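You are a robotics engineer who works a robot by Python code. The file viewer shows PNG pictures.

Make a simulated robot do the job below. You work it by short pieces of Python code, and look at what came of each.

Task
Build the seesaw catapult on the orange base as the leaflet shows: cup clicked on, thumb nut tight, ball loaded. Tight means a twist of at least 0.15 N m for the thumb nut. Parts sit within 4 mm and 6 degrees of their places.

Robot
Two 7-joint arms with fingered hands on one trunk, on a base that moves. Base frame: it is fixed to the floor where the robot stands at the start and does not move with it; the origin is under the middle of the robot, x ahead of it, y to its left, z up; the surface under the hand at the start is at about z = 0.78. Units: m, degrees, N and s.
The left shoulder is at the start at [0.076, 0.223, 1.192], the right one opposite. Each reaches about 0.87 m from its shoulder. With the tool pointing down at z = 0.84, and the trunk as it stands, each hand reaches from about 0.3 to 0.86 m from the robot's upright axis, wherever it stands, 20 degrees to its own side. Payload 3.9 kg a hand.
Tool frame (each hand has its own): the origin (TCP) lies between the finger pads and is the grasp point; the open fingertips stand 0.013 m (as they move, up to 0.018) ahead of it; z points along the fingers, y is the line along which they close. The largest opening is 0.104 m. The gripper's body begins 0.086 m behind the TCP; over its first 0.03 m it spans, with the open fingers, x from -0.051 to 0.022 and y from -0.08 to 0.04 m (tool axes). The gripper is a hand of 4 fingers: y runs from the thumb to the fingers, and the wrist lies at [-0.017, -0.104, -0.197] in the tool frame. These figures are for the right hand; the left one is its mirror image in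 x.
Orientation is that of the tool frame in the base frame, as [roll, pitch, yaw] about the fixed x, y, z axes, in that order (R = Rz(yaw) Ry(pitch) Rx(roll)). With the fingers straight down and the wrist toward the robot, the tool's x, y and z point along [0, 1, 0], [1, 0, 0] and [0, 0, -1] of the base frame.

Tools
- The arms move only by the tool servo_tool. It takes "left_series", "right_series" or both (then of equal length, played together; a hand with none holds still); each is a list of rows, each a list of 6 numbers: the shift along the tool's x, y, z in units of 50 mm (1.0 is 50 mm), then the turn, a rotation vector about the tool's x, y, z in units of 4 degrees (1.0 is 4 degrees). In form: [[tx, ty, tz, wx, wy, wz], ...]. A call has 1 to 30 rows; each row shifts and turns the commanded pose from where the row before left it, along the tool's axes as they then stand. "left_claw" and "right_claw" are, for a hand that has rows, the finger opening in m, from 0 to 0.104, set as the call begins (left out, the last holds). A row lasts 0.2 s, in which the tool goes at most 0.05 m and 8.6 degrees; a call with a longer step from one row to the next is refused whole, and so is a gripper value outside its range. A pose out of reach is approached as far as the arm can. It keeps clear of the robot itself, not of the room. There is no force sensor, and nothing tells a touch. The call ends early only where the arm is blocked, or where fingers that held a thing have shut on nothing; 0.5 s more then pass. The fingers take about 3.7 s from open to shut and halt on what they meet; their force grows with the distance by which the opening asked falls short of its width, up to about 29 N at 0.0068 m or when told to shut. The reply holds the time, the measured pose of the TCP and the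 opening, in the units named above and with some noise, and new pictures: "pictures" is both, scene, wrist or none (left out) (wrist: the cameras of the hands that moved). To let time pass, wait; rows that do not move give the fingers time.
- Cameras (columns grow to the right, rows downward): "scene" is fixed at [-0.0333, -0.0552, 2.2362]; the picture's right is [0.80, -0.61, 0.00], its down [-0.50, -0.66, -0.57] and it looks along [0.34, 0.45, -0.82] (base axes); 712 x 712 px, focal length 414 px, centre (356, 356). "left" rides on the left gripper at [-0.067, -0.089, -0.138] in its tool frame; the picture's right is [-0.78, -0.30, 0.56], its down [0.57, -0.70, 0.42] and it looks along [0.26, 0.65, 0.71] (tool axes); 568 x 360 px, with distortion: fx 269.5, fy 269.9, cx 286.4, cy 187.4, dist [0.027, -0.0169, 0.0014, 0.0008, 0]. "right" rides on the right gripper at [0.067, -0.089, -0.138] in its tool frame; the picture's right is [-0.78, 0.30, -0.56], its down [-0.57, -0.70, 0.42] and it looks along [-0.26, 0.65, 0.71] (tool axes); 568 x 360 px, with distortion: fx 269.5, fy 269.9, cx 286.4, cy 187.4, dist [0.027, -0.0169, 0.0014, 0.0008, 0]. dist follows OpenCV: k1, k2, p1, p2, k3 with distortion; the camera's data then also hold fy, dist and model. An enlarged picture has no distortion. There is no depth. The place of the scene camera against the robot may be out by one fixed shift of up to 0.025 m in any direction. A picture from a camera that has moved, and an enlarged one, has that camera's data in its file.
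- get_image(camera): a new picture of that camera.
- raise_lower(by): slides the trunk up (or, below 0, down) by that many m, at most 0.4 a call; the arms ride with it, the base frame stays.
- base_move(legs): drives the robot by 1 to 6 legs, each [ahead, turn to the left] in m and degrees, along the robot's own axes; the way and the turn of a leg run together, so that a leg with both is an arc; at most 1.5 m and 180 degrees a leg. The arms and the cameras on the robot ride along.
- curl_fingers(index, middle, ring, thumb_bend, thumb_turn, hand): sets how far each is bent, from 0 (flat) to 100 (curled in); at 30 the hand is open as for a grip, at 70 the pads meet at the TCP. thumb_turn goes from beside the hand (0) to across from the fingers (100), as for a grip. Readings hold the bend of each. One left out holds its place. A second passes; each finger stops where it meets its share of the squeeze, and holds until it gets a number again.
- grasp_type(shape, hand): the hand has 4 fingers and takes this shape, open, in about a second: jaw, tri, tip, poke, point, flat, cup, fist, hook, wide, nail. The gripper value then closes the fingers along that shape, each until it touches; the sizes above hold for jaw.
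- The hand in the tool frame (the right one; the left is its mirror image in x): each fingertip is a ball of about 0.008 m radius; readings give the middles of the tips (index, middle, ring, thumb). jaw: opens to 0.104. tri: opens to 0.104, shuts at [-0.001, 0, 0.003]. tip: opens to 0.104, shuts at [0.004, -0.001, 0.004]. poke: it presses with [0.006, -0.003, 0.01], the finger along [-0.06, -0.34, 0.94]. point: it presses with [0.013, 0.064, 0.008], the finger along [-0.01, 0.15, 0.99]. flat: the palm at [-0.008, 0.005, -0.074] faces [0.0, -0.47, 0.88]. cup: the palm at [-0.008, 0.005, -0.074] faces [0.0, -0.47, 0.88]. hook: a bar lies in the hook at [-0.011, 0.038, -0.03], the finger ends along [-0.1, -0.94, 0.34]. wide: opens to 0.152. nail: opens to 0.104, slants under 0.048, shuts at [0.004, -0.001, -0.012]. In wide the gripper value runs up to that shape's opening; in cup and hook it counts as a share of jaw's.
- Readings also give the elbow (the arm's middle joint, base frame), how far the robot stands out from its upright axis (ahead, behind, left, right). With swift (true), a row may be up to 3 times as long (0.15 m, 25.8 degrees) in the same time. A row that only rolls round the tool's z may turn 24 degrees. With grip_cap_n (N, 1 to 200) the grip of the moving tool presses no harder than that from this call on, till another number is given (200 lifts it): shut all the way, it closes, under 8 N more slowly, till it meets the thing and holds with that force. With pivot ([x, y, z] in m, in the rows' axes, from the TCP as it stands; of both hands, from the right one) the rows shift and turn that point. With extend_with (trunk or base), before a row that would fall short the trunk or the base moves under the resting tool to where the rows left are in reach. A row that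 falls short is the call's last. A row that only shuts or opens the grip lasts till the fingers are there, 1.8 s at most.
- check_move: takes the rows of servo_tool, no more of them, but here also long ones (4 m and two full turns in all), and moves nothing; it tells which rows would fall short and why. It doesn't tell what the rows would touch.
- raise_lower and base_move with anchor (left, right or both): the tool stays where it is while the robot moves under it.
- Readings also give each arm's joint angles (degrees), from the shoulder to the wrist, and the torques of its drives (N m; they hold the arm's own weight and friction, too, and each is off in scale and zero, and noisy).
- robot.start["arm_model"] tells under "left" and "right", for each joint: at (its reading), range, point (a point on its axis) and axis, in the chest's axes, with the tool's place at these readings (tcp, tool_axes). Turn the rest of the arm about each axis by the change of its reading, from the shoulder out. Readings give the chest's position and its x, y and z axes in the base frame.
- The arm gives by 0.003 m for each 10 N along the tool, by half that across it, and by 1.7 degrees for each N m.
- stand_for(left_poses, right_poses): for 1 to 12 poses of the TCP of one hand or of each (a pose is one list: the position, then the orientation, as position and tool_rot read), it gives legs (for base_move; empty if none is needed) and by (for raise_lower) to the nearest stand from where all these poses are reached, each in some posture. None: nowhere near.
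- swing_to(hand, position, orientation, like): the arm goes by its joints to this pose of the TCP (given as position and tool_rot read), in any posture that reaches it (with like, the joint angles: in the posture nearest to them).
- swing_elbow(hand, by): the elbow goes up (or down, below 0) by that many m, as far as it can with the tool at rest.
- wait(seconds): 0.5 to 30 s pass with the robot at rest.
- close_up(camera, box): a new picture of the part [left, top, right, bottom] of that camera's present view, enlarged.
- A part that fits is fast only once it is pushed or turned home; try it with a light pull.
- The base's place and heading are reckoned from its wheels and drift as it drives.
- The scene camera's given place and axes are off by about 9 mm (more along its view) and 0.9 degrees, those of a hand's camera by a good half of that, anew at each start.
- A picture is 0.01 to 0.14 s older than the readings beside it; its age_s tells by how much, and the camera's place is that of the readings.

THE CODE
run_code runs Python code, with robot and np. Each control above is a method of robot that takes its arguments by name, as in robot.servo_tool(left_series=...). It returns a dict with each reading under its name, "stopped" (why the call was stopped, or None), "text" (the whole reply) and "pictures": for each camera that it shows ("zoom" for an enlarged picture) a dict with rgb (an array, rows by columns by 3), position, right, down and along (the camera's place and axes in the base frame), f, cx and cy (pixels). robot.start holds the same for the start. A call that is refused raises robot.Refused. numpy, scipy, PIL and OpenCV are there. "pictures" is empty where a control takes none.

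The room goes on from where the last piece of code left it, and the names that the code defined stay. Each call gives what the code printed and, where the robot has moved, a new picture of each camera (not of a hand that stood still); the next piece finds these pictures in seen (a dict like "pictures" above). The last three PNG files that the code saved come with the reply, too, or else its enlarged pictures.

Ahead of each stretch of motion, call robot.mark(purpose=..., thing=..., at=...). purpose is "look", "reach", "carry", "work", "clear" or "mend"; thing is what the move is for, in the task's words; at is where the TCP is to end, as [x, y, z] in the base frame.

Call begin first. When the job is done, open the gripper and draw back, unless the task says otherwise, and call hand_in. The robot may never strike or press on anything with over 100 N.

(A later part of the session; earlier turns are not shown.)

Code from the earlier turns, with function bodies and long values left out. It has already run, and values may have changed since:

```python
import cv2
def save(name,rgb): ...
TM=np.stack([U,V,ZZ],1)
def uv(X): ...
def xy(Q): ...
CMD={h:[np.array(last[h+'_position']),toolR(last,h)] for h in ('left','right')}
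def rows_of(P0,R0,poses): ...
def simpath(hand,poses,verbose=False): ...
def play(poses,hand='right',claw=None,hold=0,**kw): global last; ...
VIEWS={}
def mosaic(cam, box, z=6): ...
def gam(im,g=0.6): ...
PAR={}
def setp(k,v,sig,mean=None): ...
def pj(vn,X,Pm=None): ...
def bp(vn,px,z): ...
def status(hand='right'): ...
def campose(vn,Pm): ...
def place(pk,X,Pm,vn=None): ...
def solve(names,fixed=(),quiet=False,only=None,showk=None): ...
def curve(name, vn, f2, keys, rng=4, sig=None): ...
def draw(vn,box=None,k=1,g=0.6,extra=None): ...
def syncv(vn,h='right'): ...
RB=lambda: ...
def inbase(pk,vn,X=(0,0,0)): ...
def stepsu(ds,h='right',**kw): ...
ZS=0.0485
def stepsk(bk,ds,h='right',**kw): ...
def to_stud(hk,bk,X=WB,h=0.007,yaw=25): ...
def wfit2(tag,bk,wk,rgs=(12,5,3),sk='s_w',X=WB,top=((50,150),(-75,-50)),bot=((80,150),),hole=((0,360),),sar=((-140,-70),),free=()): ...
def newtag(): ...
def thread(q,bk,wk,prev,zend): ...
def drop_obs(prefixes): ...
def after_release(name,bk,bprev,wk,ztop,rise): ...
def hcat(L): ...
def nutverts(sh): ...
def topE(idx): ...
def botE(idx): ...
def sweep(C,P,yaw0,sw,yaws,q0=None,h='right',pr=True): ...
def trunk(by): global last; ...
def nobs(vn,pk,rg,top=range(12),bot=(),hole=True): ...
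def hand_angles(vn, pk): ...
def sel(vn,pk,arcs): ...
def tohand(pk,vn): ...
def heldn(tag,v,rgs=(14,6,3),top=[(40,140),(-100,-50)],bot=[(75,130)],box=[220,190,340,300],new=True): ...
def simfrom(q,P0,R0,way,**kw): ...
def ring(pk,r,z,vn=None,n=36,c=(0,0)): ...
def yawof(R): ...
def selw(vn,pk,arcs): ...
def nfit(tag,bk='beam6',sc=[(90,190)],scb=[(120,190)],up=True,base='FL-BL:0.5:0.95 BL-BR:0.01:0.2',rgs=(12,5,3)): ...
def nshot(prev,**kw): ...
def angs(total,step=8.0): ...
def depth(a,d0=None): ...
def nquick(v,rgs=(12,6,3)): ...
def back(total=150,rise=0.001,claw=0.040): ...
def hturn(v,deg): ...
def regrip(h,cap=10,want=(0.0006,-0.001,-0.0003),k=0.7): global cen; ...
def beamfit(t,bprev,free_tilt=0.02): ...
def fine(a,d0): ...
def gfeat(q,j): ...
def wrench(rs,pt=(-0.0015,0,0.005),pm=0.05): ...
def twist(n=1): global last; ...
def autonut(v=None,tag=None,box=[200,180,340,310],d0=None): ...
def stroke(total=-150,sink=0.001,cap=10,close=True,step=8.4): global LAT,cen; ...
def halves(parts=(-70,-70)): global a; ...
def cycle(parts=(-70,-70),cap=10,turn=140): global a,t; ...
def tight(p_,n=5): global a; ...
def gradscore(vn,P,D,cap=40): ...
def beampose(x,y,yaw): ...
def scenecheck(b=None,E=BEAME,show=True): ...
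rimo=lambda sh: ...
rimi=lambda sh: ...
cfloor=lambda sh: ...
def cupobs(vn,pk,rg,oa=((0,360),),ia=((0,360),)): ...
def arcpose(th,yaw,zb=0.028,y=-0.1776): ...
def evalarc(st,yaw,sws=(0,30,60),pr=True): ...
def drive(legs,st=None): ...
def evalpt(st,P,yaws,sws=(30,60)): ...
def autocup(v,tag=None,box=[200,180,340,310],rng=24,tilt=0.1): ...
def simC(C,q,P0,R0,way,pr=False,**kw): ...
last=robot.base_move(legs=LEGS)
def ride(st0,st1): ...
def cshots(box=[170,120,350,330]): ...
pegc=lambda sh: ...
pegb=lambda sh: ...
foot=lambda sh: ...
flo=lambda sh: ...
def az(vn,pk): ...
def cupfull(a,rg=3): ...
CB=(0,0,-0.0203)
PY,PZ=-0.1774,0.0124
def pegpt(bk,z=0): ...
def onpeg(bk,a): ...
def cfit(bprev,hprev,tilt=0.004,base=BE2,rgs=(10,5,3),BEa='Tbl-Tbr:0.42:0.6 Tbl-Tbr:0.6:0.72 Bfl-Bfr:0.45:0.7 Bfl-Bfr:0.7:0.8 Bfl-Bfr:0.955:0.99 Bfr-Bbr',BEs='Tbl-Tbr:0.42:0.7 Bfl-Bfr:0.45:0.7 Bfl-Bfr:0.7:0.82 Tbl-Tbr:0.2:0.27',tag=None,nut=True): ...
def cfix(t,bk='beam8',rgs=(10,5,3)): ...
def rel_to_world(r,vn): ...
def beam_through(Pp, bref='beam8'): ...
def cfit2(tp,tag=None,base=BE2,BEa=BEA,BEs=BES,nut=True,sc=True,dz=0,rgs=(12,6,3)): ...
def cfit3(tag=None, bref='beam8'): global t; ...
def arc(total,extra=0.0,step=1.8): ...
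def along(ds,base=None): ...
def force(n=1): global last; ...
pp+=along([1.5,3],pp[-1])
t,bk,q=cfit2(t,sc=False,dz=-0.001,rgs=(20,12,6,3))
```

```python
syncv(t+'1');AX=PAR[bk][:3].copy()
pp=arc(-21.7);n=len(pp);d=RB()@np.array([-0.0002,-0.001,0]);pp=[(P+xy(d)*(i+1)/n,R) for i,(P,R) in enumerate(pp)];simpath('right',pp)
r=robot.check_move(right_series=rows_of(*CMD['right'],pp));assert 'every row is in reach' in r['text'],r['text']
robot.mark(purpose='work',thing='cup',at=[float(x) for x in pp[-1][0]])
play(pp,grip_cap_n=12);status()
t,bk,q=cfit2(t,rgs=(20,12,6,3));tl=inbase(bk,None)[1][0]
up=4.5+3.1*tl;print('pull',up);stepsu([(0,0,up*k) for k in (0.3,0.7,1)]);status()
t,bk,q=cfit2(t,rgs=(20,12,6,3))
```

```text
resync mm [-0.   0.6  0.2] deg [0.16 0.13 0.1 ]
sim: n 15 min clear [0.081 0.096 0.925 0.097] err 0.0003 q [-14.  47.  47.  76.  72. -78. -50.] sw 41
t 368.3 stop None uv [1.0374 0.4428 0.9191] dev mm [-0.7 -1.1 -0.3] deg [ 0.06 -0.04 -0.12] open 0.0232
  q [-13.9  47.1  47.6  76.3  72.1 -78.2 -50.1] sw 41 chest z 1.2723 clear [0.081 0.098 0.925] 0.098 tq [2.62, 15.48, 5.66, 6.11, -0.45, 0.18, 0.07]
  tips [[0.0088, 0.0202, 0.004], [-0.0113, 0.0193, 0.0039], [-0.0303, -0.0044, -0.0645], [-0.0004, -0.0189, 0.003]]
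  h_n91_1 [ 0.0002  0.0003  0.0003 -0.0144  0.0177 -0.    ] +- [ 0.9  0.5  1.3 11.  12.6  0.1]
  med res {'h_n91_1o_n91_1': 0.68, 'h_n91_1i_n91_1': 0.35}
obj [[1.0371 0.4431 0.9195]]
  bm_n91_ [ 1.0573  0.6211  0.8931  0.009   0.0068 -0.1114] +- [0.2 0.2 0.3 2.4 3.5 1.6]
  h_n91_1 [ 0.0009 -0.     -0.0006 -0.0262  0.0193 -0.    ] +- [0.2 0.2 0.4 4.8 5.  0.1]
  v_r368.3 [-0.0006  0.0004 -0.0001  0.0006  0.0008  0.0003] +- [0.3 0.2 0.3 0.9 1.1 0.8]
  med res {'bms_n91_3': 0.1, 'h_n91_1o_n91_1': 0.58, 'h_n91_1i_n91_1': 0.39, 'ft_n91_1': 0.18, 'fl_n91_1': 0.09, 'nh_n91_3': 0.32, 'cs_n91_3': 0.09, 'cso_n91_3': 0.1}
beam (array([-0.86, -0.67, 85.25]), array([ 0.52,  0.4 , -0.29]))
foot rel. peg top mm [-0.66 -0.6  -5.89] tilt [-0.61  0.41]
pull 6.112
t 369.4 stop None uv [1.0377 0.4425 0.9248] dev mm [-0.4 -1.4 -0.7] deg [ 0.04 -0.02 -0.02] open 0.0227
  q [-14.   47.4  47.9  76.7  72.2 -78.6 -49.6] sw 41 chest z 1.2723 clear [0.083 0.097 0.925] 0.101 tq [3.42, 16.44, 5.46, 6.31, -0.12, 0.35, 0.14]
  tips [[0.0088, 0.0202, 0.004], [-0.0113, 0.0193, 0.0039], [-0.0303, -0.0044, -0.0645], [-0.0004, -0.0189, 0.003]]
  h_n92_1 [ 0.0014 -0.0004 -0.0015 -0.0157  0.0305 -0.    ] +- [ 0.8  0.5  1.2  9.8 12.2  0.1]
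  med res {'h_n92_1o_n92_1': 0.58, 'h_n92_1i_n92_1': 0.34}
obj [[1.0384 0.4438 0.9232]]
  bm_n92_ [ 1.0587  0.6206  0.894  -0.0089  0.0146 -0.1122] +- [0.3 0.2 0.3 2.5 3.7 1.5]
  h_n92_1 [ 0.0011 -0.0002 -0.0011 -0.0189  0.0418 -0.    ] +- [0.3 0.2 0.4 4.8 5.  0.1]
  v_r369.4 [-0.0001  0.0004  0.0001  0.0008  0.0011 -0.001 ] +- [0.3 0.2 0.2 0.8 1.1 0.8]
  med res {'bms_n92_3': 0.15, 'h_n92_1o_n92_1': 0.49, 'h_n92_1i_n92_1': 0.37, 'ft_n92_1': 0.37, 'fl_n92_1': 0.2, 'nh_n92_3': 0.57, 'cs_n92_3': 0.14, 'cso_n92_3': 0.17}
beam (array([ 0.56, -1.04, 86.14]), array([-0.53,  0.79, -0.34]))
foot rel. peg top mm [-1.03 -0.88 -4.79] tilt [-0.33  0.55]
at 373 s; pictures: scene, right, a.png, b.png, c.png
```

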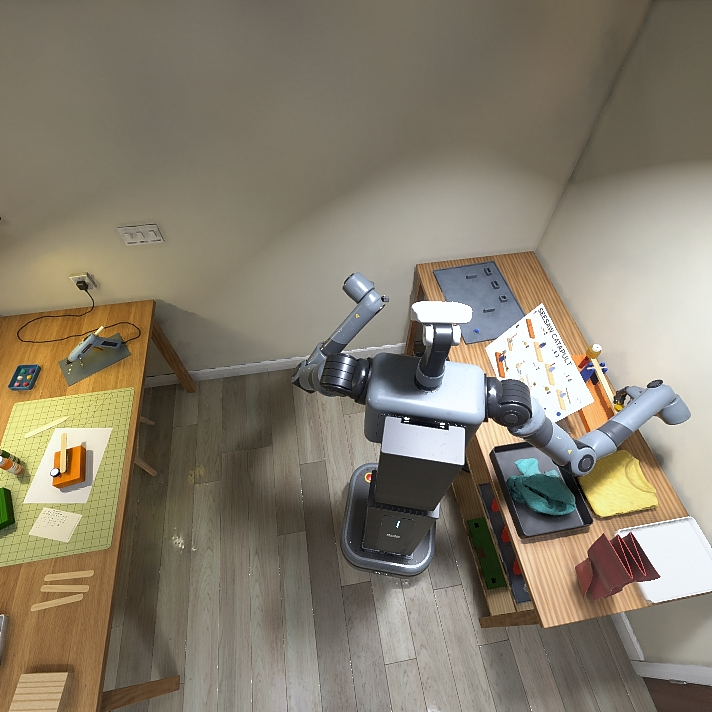

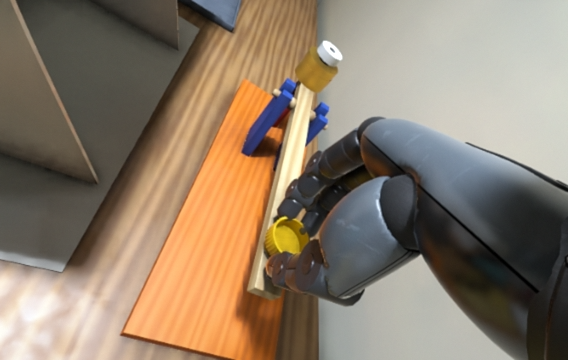

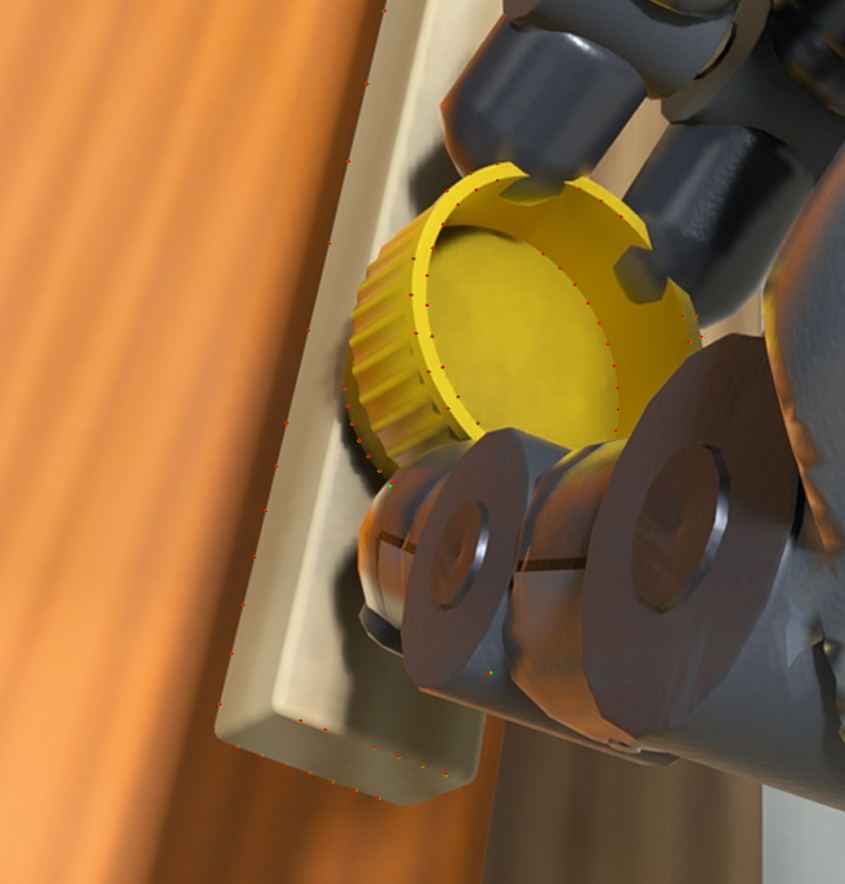

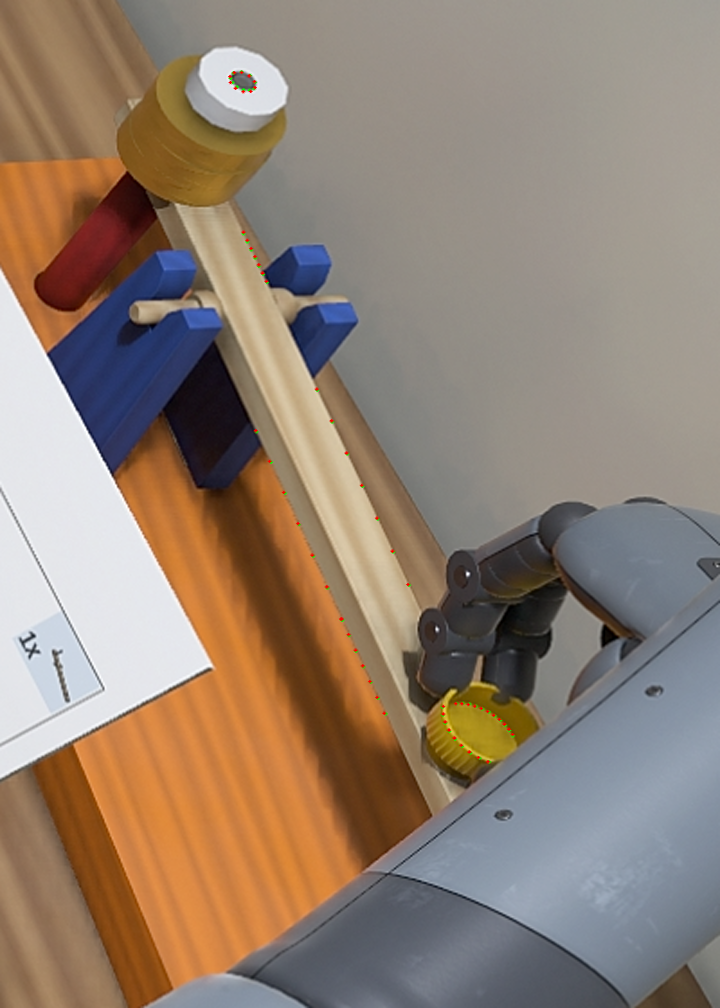

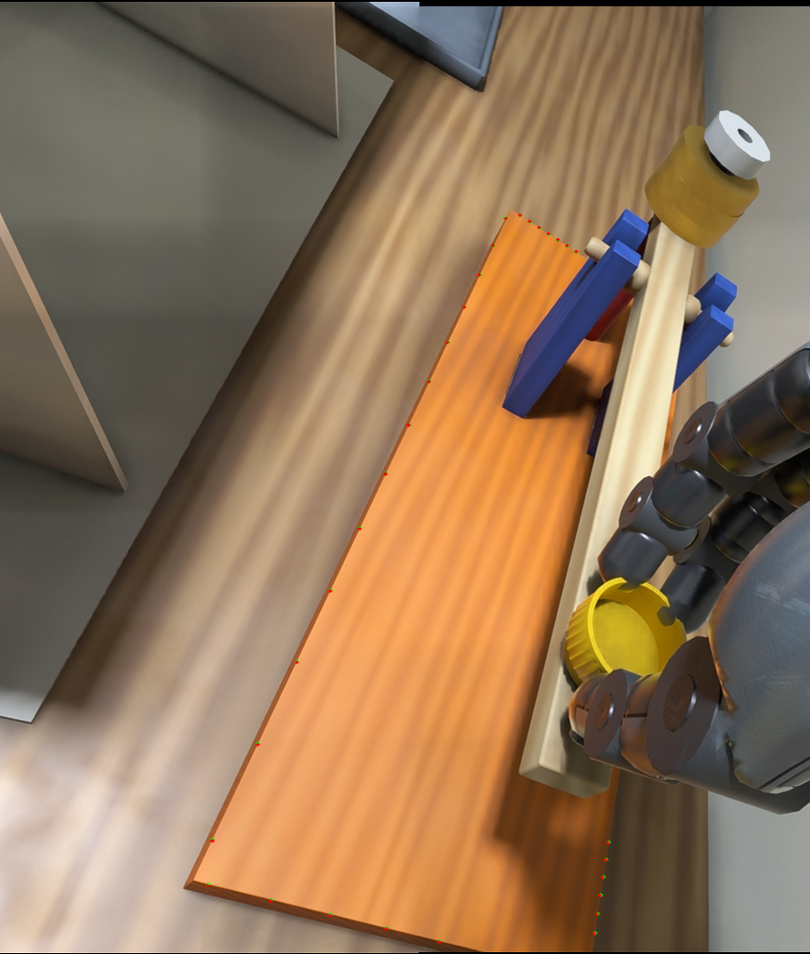

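```python
def truez(q): return q[2]+(q[0]*0.45+q[1]*0.44)/(0.45**2+0.44**2)*0.78
last=robot.wait(seconds=1.0);status()
t,bk,q=cfit2(t,rgs=(20,12,6,3));print(truez(q))
L=[]
for tt in ('n85_','n91_','n92_',t):
    p=pj(tt+'1',place('h_'+tt+'1',CB,PAR,tt+'1'))[0].astype(int);L.append(cv2.resize(gam(VIEWS[tt+'1']['rgb'][p[1]-120:p[1]+300,p[0]-190:p[0]+60],0.8),None,fx=1.3,fy=1.3))
save('c.png',hcat(L))
```

```text
t 374.8 stop None uv [1.0377 0.4426 0.9248] dev mm [-0.3 -1.3 -0.7] deg [ 0.04 -0.01 -0.02] open 0.0227
  q [-14.   47.5  47.9  76.7  72.2 -78.6 -49.6] sw 41 chest z 1.2723 clear [0.083 0.096 0.925] 0.102 tq [3.65, 15.87, 5.77, 7.09, -0.04, 0.49, 0.18]
  tips [[0.0088, 0.0202, 0.004], [-0.0113, 0.0193, 0.0039], [-0.0303, -0.0044, -0.0645], [0.0002, -0.0201, 0.0032]]
  h_n93_1 [ 0.0002  0.0002  0.     -0.0049  0.0453 -0.    ] +- [ 0.7  0.4  0.9  8.4 11.   0.1]
  med res {'h_n93_1o_n93_1': 0.62, 'h_n93_1i_n93_1': 0.36}
obj [[1.0375 0.4429 0.9248]]
  bm_n93_ [ 1.0594  0.6203  0.8934 -0.0174  0.0126 -0.1195] +- [0.3 0.2 0.3 2.8 4.  1.7]
  h_n93_1 [ 0.0009 -0.0001 -0.0008 -0.013   0.0429 -0.    ] +- [0.2 0.2 0.4 4.7 4.9 0.1]
  v_r374.8 [-0.0001  0.0005 -0.0002  0.0006  0.0004  0.    ] +- [0.3 0.2 0.2 0.8 1.1 0.8]
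  med res {'bms_n93_3': 0.08, 'h_n93_1o_n93_1': 0.54, 'h_n93_1i_n93_1': 0.31, 'ft_n93_1': 0.16, 'fl_n93_1': 0.14, 'nh_n93_3': 0.66, 'cs_n93_3': 0.1, 'cso_n93_3': 0.04}
beam (array([ 1.29, -1.24, 85.52]), array([-1.01,  0.65, -0.75]))
foot rel. peg top mm [-0.76 -0.78 -5.52] tilt [0.11 0.08]
-6.86894517439593
at 378 s; pictures: scene, a.png, b.png, c.png
```

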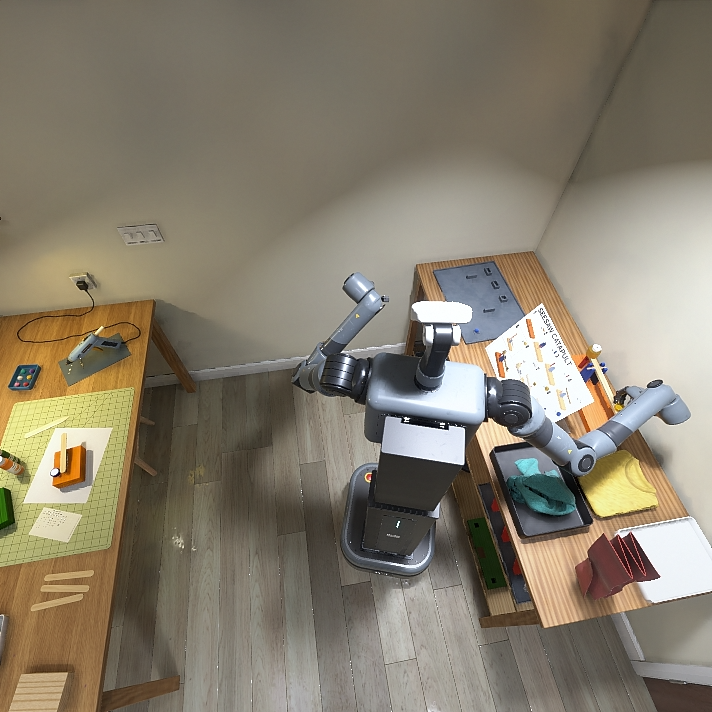

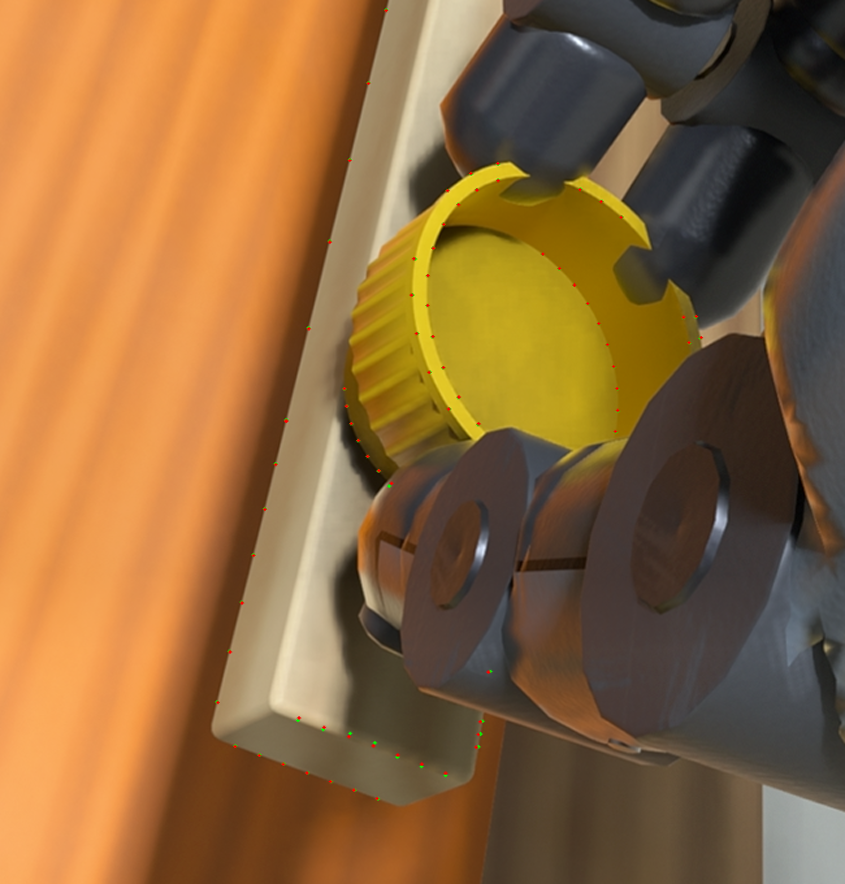

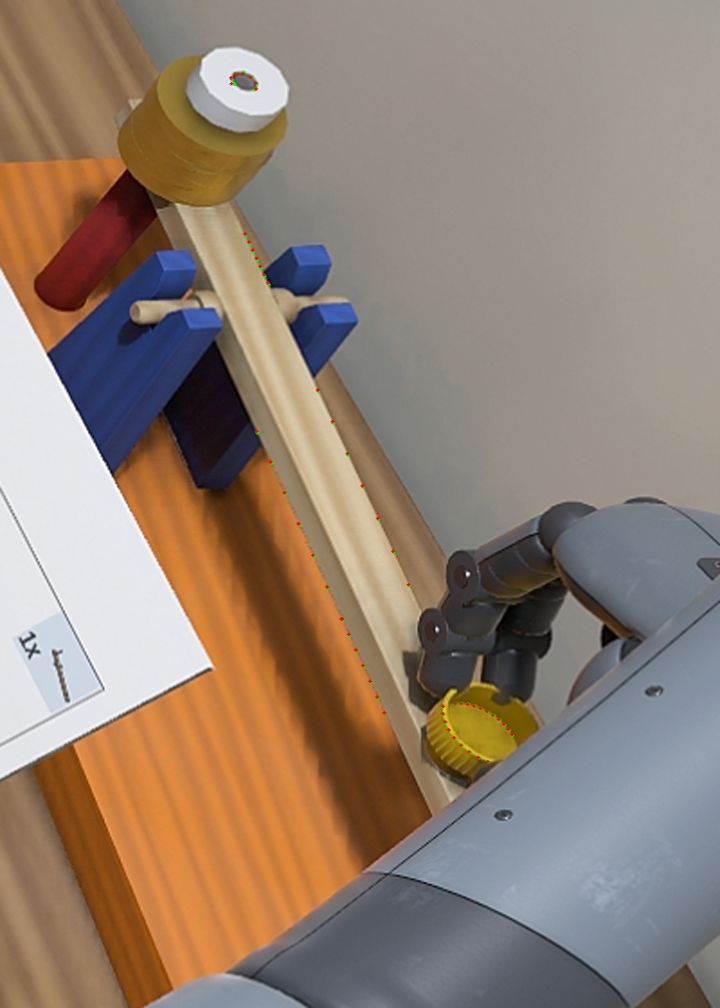

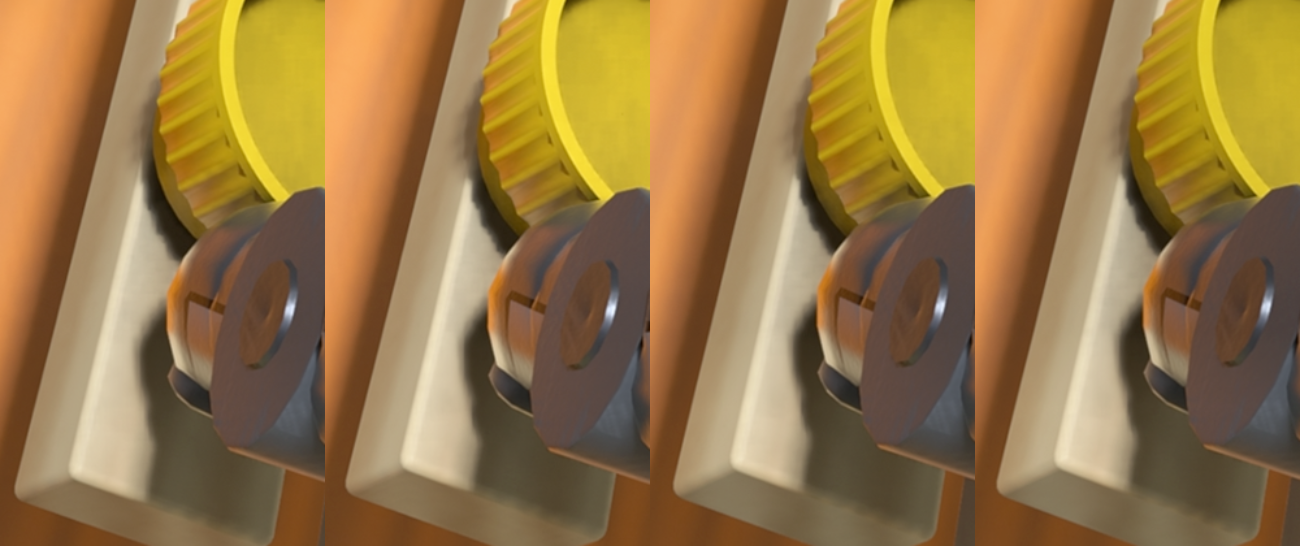

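```python
stepsk('beam8',[(0,0,-2),(0.4,0.2,-4),(1.0,0.5,-5.0)]);status()
t,bk,q=cfit2(t,rgs=(20,12,6,3));print(truez(q),inbase(bk,None,(0,0.0618,ZS))[0],inbase(bk,None,(0,PY,PZ))[0])
```

```text
t 380.3 stop None uv [1.0377 0.4436 0.9204] dev mm [-1.3 -0.7 -0.1] deg [-0.04  0.11 -0.02] open 0.0246
  q [-13.7  47.4  47.6  75.9  72.2 -78.2 -50.2] sw 41 chest z 1.2723 clear [0.083 0.096 0.925] 0.099 tq [3.65, 15.82, 5.29, 6.8, -0.12, 0.48, 0.15]
  tips [[0.0086, 0.0197, 0.0032], [-0.0107, 0.0181, 0.0024], [-0.0303, -0.0044, -0.0645], [0.0002, -0.0201, 0.0032]]
  h_n94_1 [ 0.0017 -0.0008 -0.0023 -0.034   0.0127 -0.    ] +- [ 0.8  0.5  1.1 10.2 12.4  0.1]
  med res {'h_n94_1o_n94_1': 0.48, 'h_n94_1i_n94_1': 0.39}
obj [[1.039  0.4451 0.9181]]
  bm_n94_ [ 1.0589  0.6201  0.893  -0.0015  0.0093 -0.1143] +- [0.2 0.2 0.3 2.4 3.6 1.6]
  h_n94_1 [ 0.0001  0.     -0.0002 -0.0211  0.0276 -0.    ] +- [0.2 0.2 0.4 4.7 4.9 0.1]
  v_r380.3 [ 0.0004 -0.0005 -0.0003 -0.0004 -0.0004  0.0008] +- [0.3 0.2 0.3 0.8 1.1 0.8]
  med res {'bms_n94_3': 0.08, 'h_n94_1o_n94_1': 0.62, 'h_n94_1i_n94_1': 0.35, 'ft_n94_1': 0.26, 'fl_n94_1': 0.06, 'nh_n94_3': 0.39, 'cs_n94_3': 0.14, 'cso_n94_3': 0.08}
beam (array([ 0.78, -1.47, 85.11]), array([-0.09,  0.51, -0.46]))
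foot rel. peg top mm [-0.56 -0.74 -6.1 ] tilt [-0.29  0.16]
-7.2386751974266375 [  1.71  60.4  133.51] [  -0.52 -178.85   97.8 ]
at 380 s; pictures: scene, right, a.png, b.png, c.png
```

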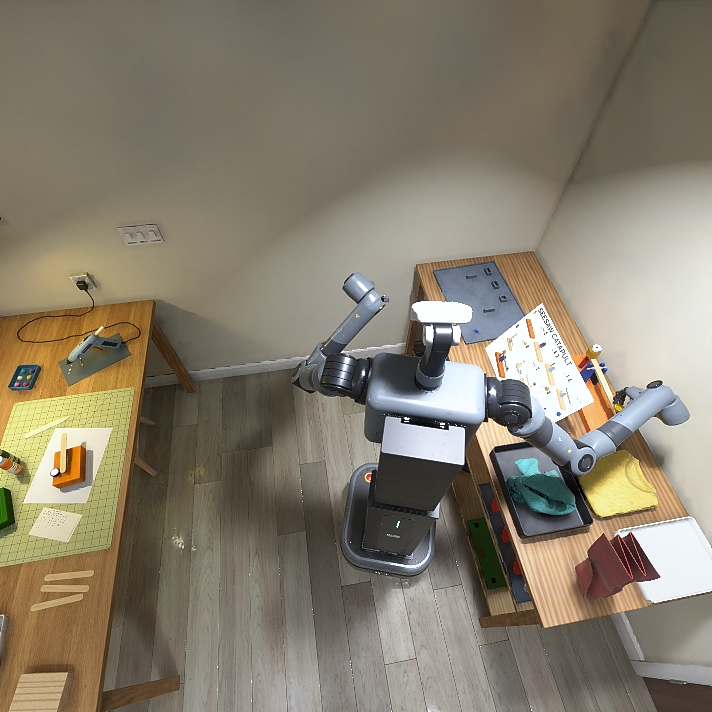

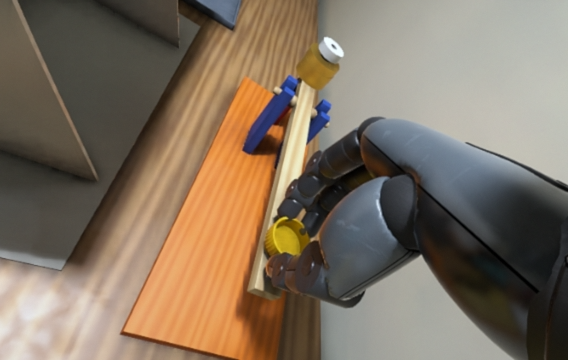

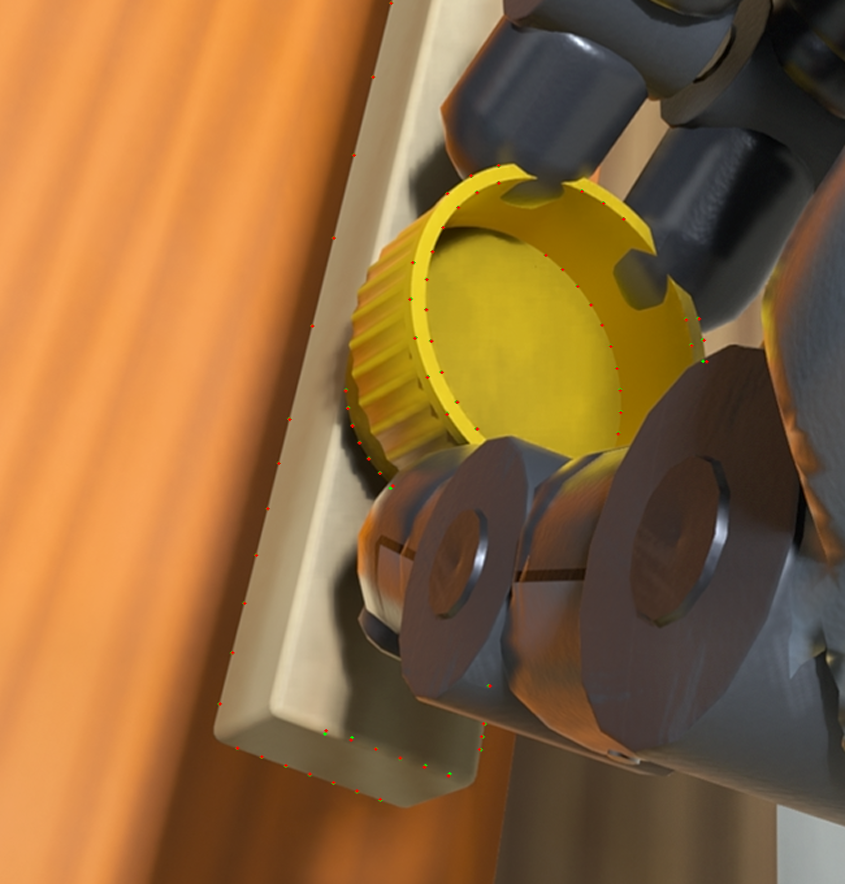

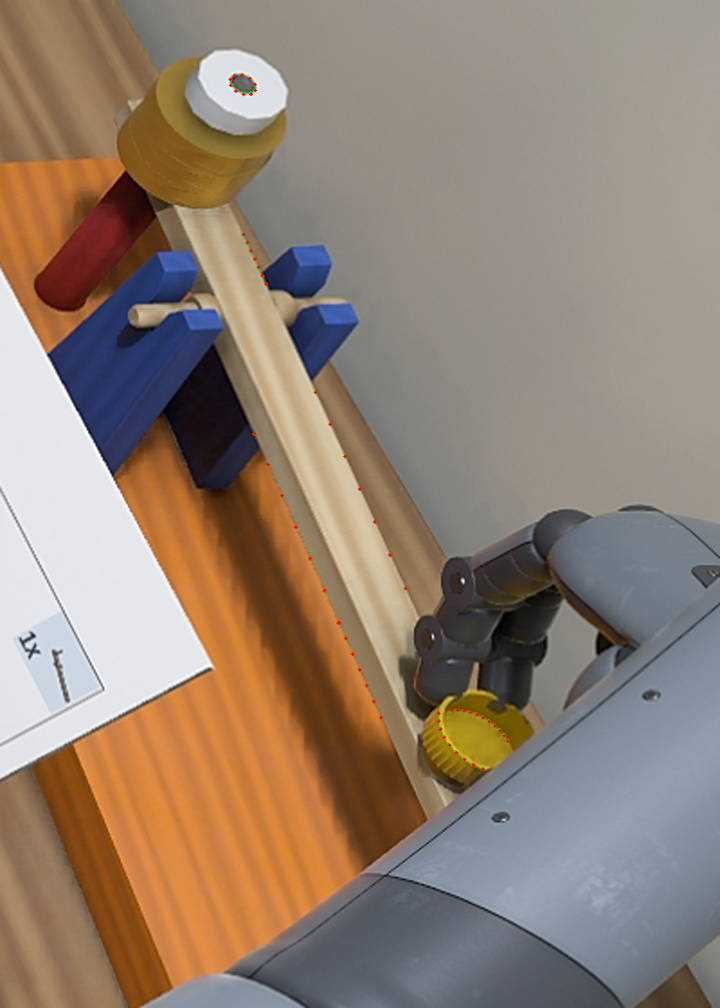

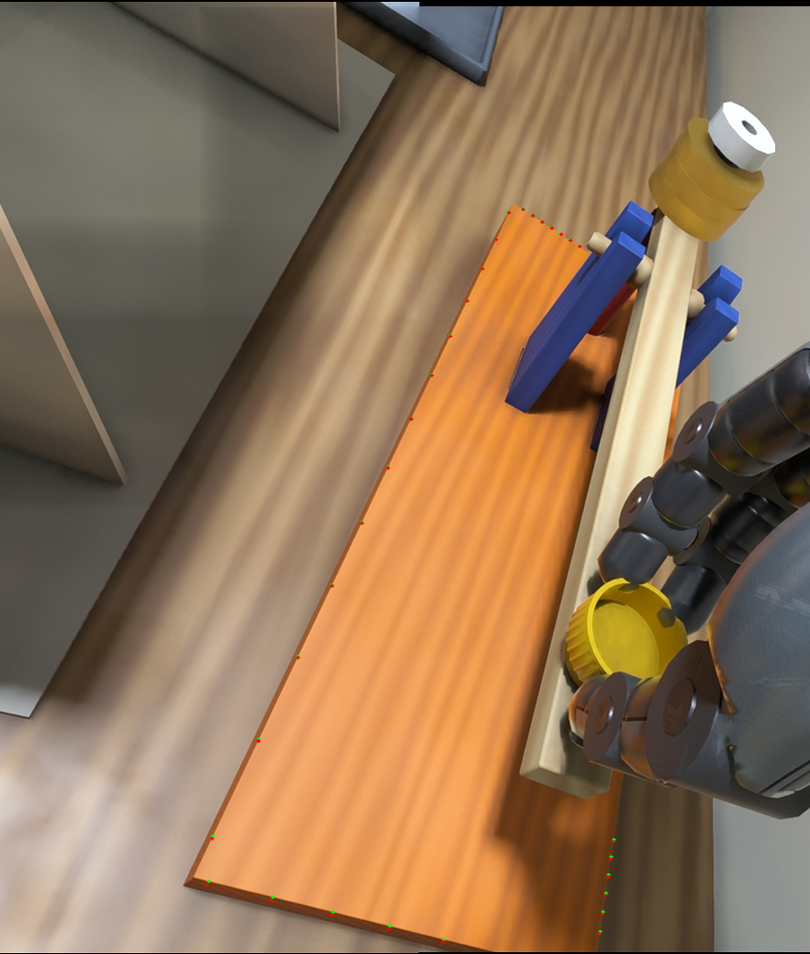

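```python
status()
print(t,bk, pegpt(bk))
print(list(VIEWS.keys())[-12:])
```

```text
t 380.3 stop None uv [1.0377 0.4436 0.9204] dev mm [-1.3 -0.7 -0.1] deg [-0.04  0.11 -0.02] open 0.0246
  q [-13.7  47.4  47.6  75.9  72.2 -78.2 -50.2] sw 41 chest z 1.2723 clear [0.083 0.096 0.925] 0.099 tq [3.65, 15.82, 5.29, 6.8, -0.12, 0.48, 0.15]
  tips [[0.0086, 0.0197, 0.0032], [-0.0107, 0.0181, 0.0024], [-0.0303, -0.0044, -0.0645], [0.0002, -0.0201, 0.0032]]
n94_ bm_n94_ [1.0387 0.4439 0.9057]
['n91_1', 'n91_3', 'n91_2', 'n92_1', 'n92_3', 'n92_2', 'n93_1', 'n93_3', 'n93_2', 'n94_1', 'n94_3', 'n94_2']
at 380 s; pictures: none, as the robot has not moved
```

```python
P0=uv(CMD['right'][0])
robot.mark(purpose='clear',thing='cup',at=list(map(float,xy(P0+np.array([0,0,0.045])))))
stepsu([(0,0,z) for z in [0,0,0,0,2,12,28,45]],claw=0.044)
status()
t2=cshots()
save('a.png',VIEWS[t2+'2']['rgb']);save('b.png',VIEWS[t2+'3']['rgb'])
```

```text
t 383.4 stop None uv [1.0411 0.444  0.9666] dev mm [ 2.  -0.3  1. ] deg [-0.04  0.05 -0.01] open 0.0442
  q [-14.8  49.9  50.3  79.6  73.3 -82.1 -46.2] sw 41 chest z 1.2723 clear [0.102 0.095 0.925] 0.124 tq [3.0, 15.59, 6.06, 6.55, -0.1, 0.41, 0.19]
  tips [[0.0104, 0.0297, 0.004], [-0.0112, 0.0291, 0.0038], [-0.0303, -0.0077, -0.0539], [0.0005, -0.0306, 0.0028]]
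at 383 s; pictures: scene, right, a.png, b.png
```

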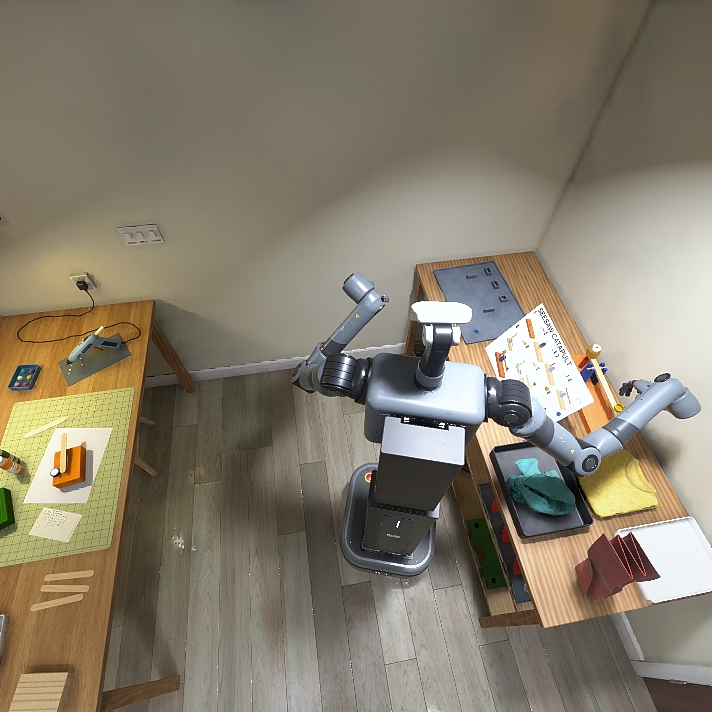

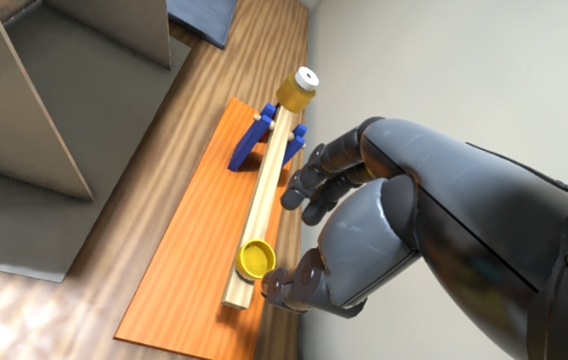

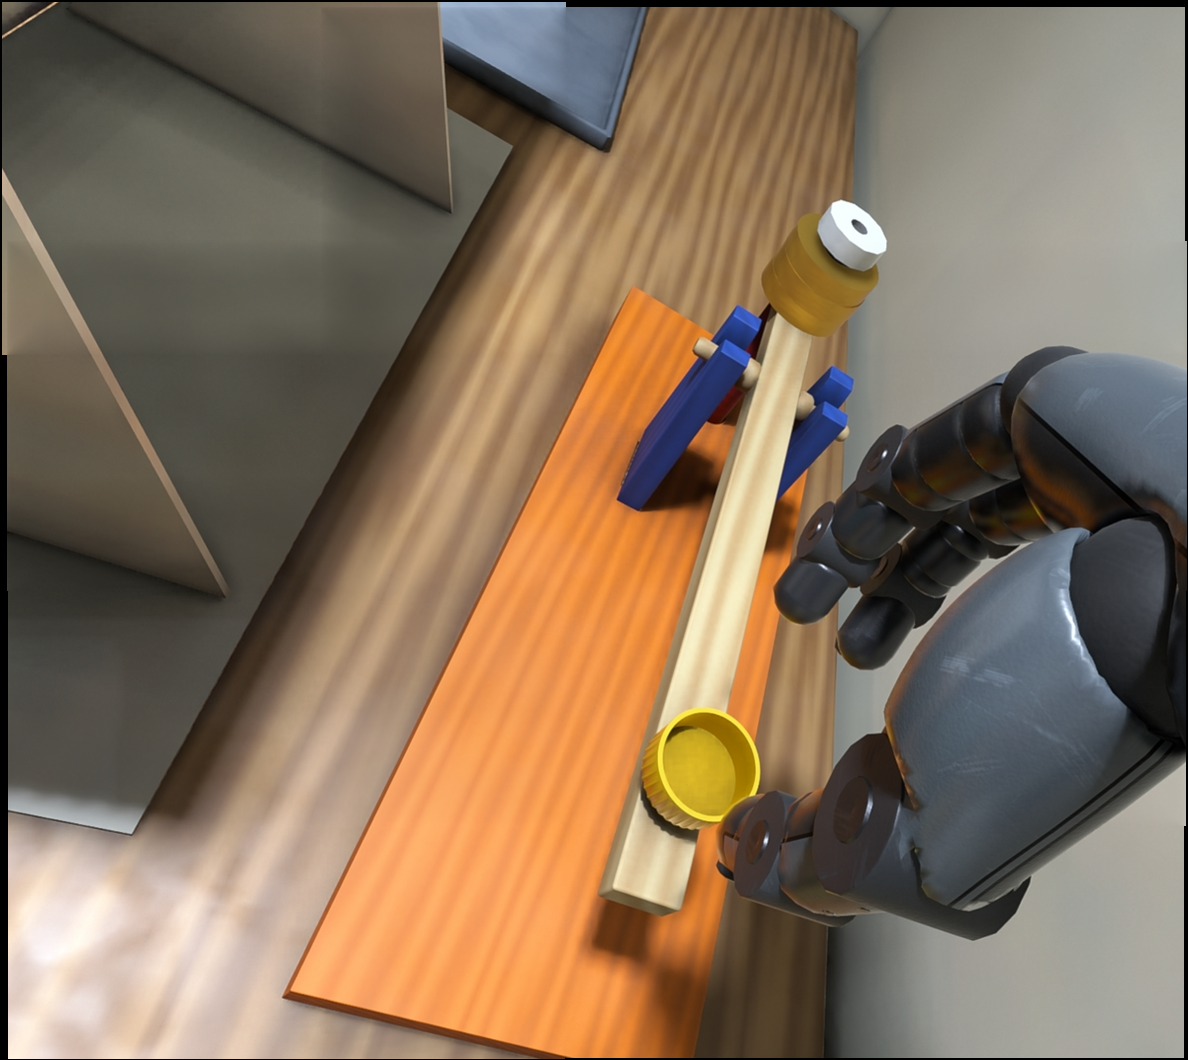

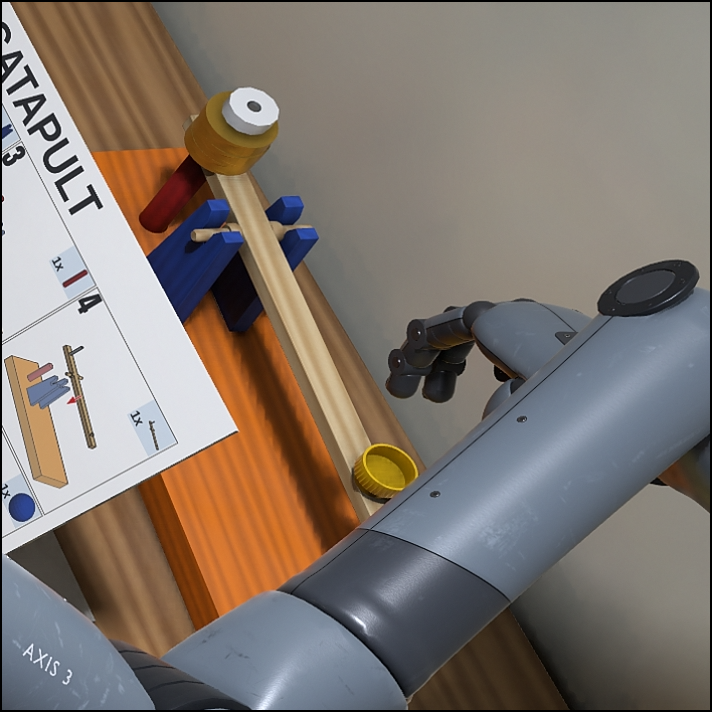

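```python
VIEWS['bS']=mosaic('scene',[420,272,538,390])
VIEWS['lf']=mosaic('scene',[480,300,600,425])
save('a.png',VIEWS['bS']['rgb']);save('b.png',np.ascontiguousarray(np.rot90(cv2.resize(VIEWS['lf']['rgb'],None,fx=1.6,fy=1.6,interpolation=cv2.INTER_CUBIC))))
save('c.png',VIEWS['oB']['rgb'])
```

```text
at 383 s; pictures: a.png, b.png, c.png
```

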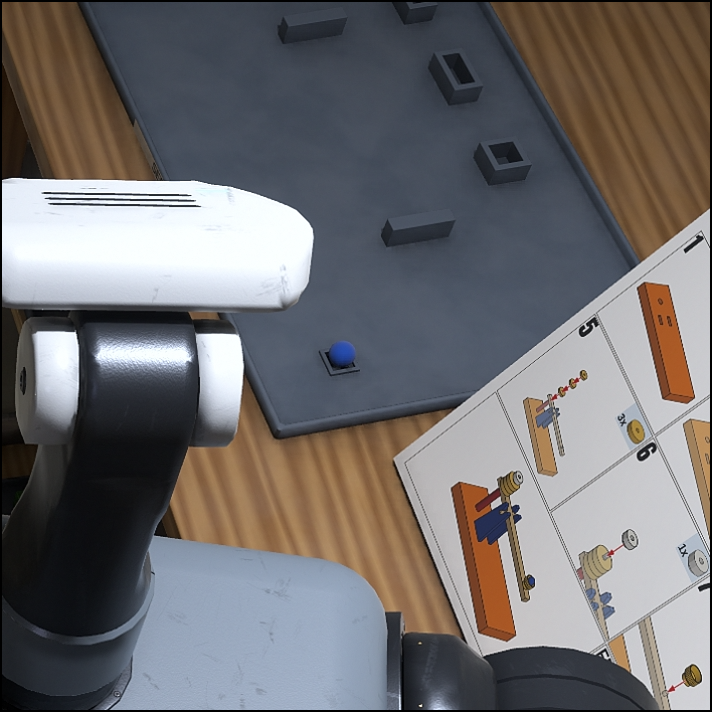

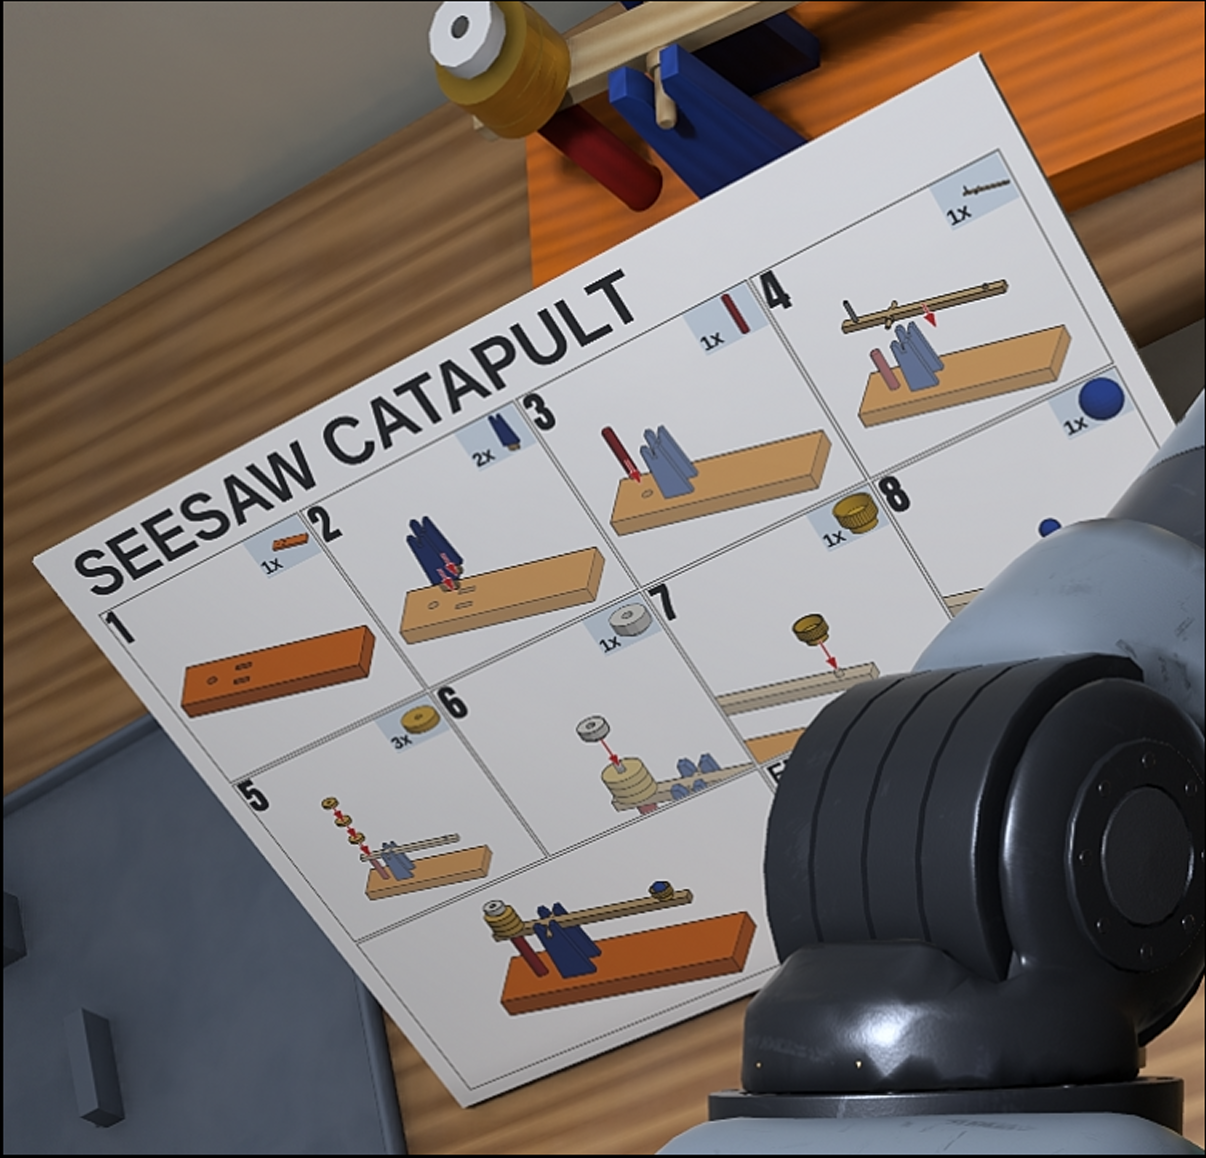

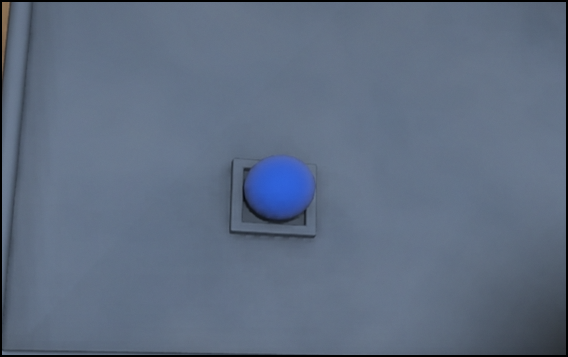

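```python
def sphobs(name,vn,pk,rng=4,arcs=((0,360),),n=36,cf=None,keys=None):
    T=np.concatenate([np.radians(np.linspace(a_,b_,max(3,int(n*(b_-a_)/360)),endpoint=(b_-a_)<360)) for a_,b_ in arcs])
    def f2(Pm,eps):
        c=cf(Pm) if cf else Pm[pk][:3];r=Pm['s_ball'][0]
        o,R=campose(vn,Pm);d=c-o;L=np.linalg.norm(d);d=d/L;e=R[:,0]-d*(R[:,0]@d);e/=np.linalg.norm(e);f=np.cross(d,e)
        return c-d*r*r/L+r*np.sqrt(1-(r/L)**2)*(np.outer(np.cos(T+eps),e)+np.outer(np.sin(T+eps),f))
    curve(name,vn,f2,keys or [pk,'s_ball'],rng)
print(bp('oB',(279,188),0.792),bp('oS',(342,366),0.792),bp('bS',(342,353),0.792))
setp('ball',bp('oB',(279,188),0.792),[.02,.02,.002]);setp('s_ball',[0.0095],[.003])
for rg in (8,4):
    sphobs('ball_oB','oB','ball',rg);solve(['ball_oB'],only=['ball','s_ball'])
print(campose('oB',PAR)[0],campose('bS',PAR)[0])
setp('ballS',bp('bS',(342,353),0.792),[.02,.02,.002])
r0=PAR['s_ball'].copy()
for rg in (4,2):
    sphobs('ball_bS','bS','ballS',rg);solve(['ball_bS'],only=['ballS','s_ball'])
save('a.png',hcat([draw('oB',[200,120,360,270],4),draw('bS',[305,318,380,393],8)]))
```

```text
[0.7178 0.9393 0.792 ] [0.717  0.9398 0.792 ] [0.7173 0.9406 0.792 ]
  ball [0.7176 0.9389 0.792 ] +- [0.4 0.9 2. ]
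  s_ball [0.0096] +- [0.1]
  med res {'ball_oB': 0.48}
  ball [0.7176 0.9389 0.792 ] +- [0.4 0.9 2. ]
  s_ball [0.0096] +- [0.1]
  med res {'ball_oB': 0.56}
[0.636  0.7289 1.2482] [ 0.0065 -0.0587  2.2199]
  ballS [0.7161 0.939  0.792 ] +- [1.  1.4 2. ]
  s_ball [0.01] +- [0.1]
  med res {'ball_bS': 0.68}
  ballS [0.716  0.9389 0.792 ] +- [1.  1.4 2. ]
  s_ball [0.0101] +- [0.1]
  med res {'ball_bS': 0.64}
at 383 s; pictures: a.png
```

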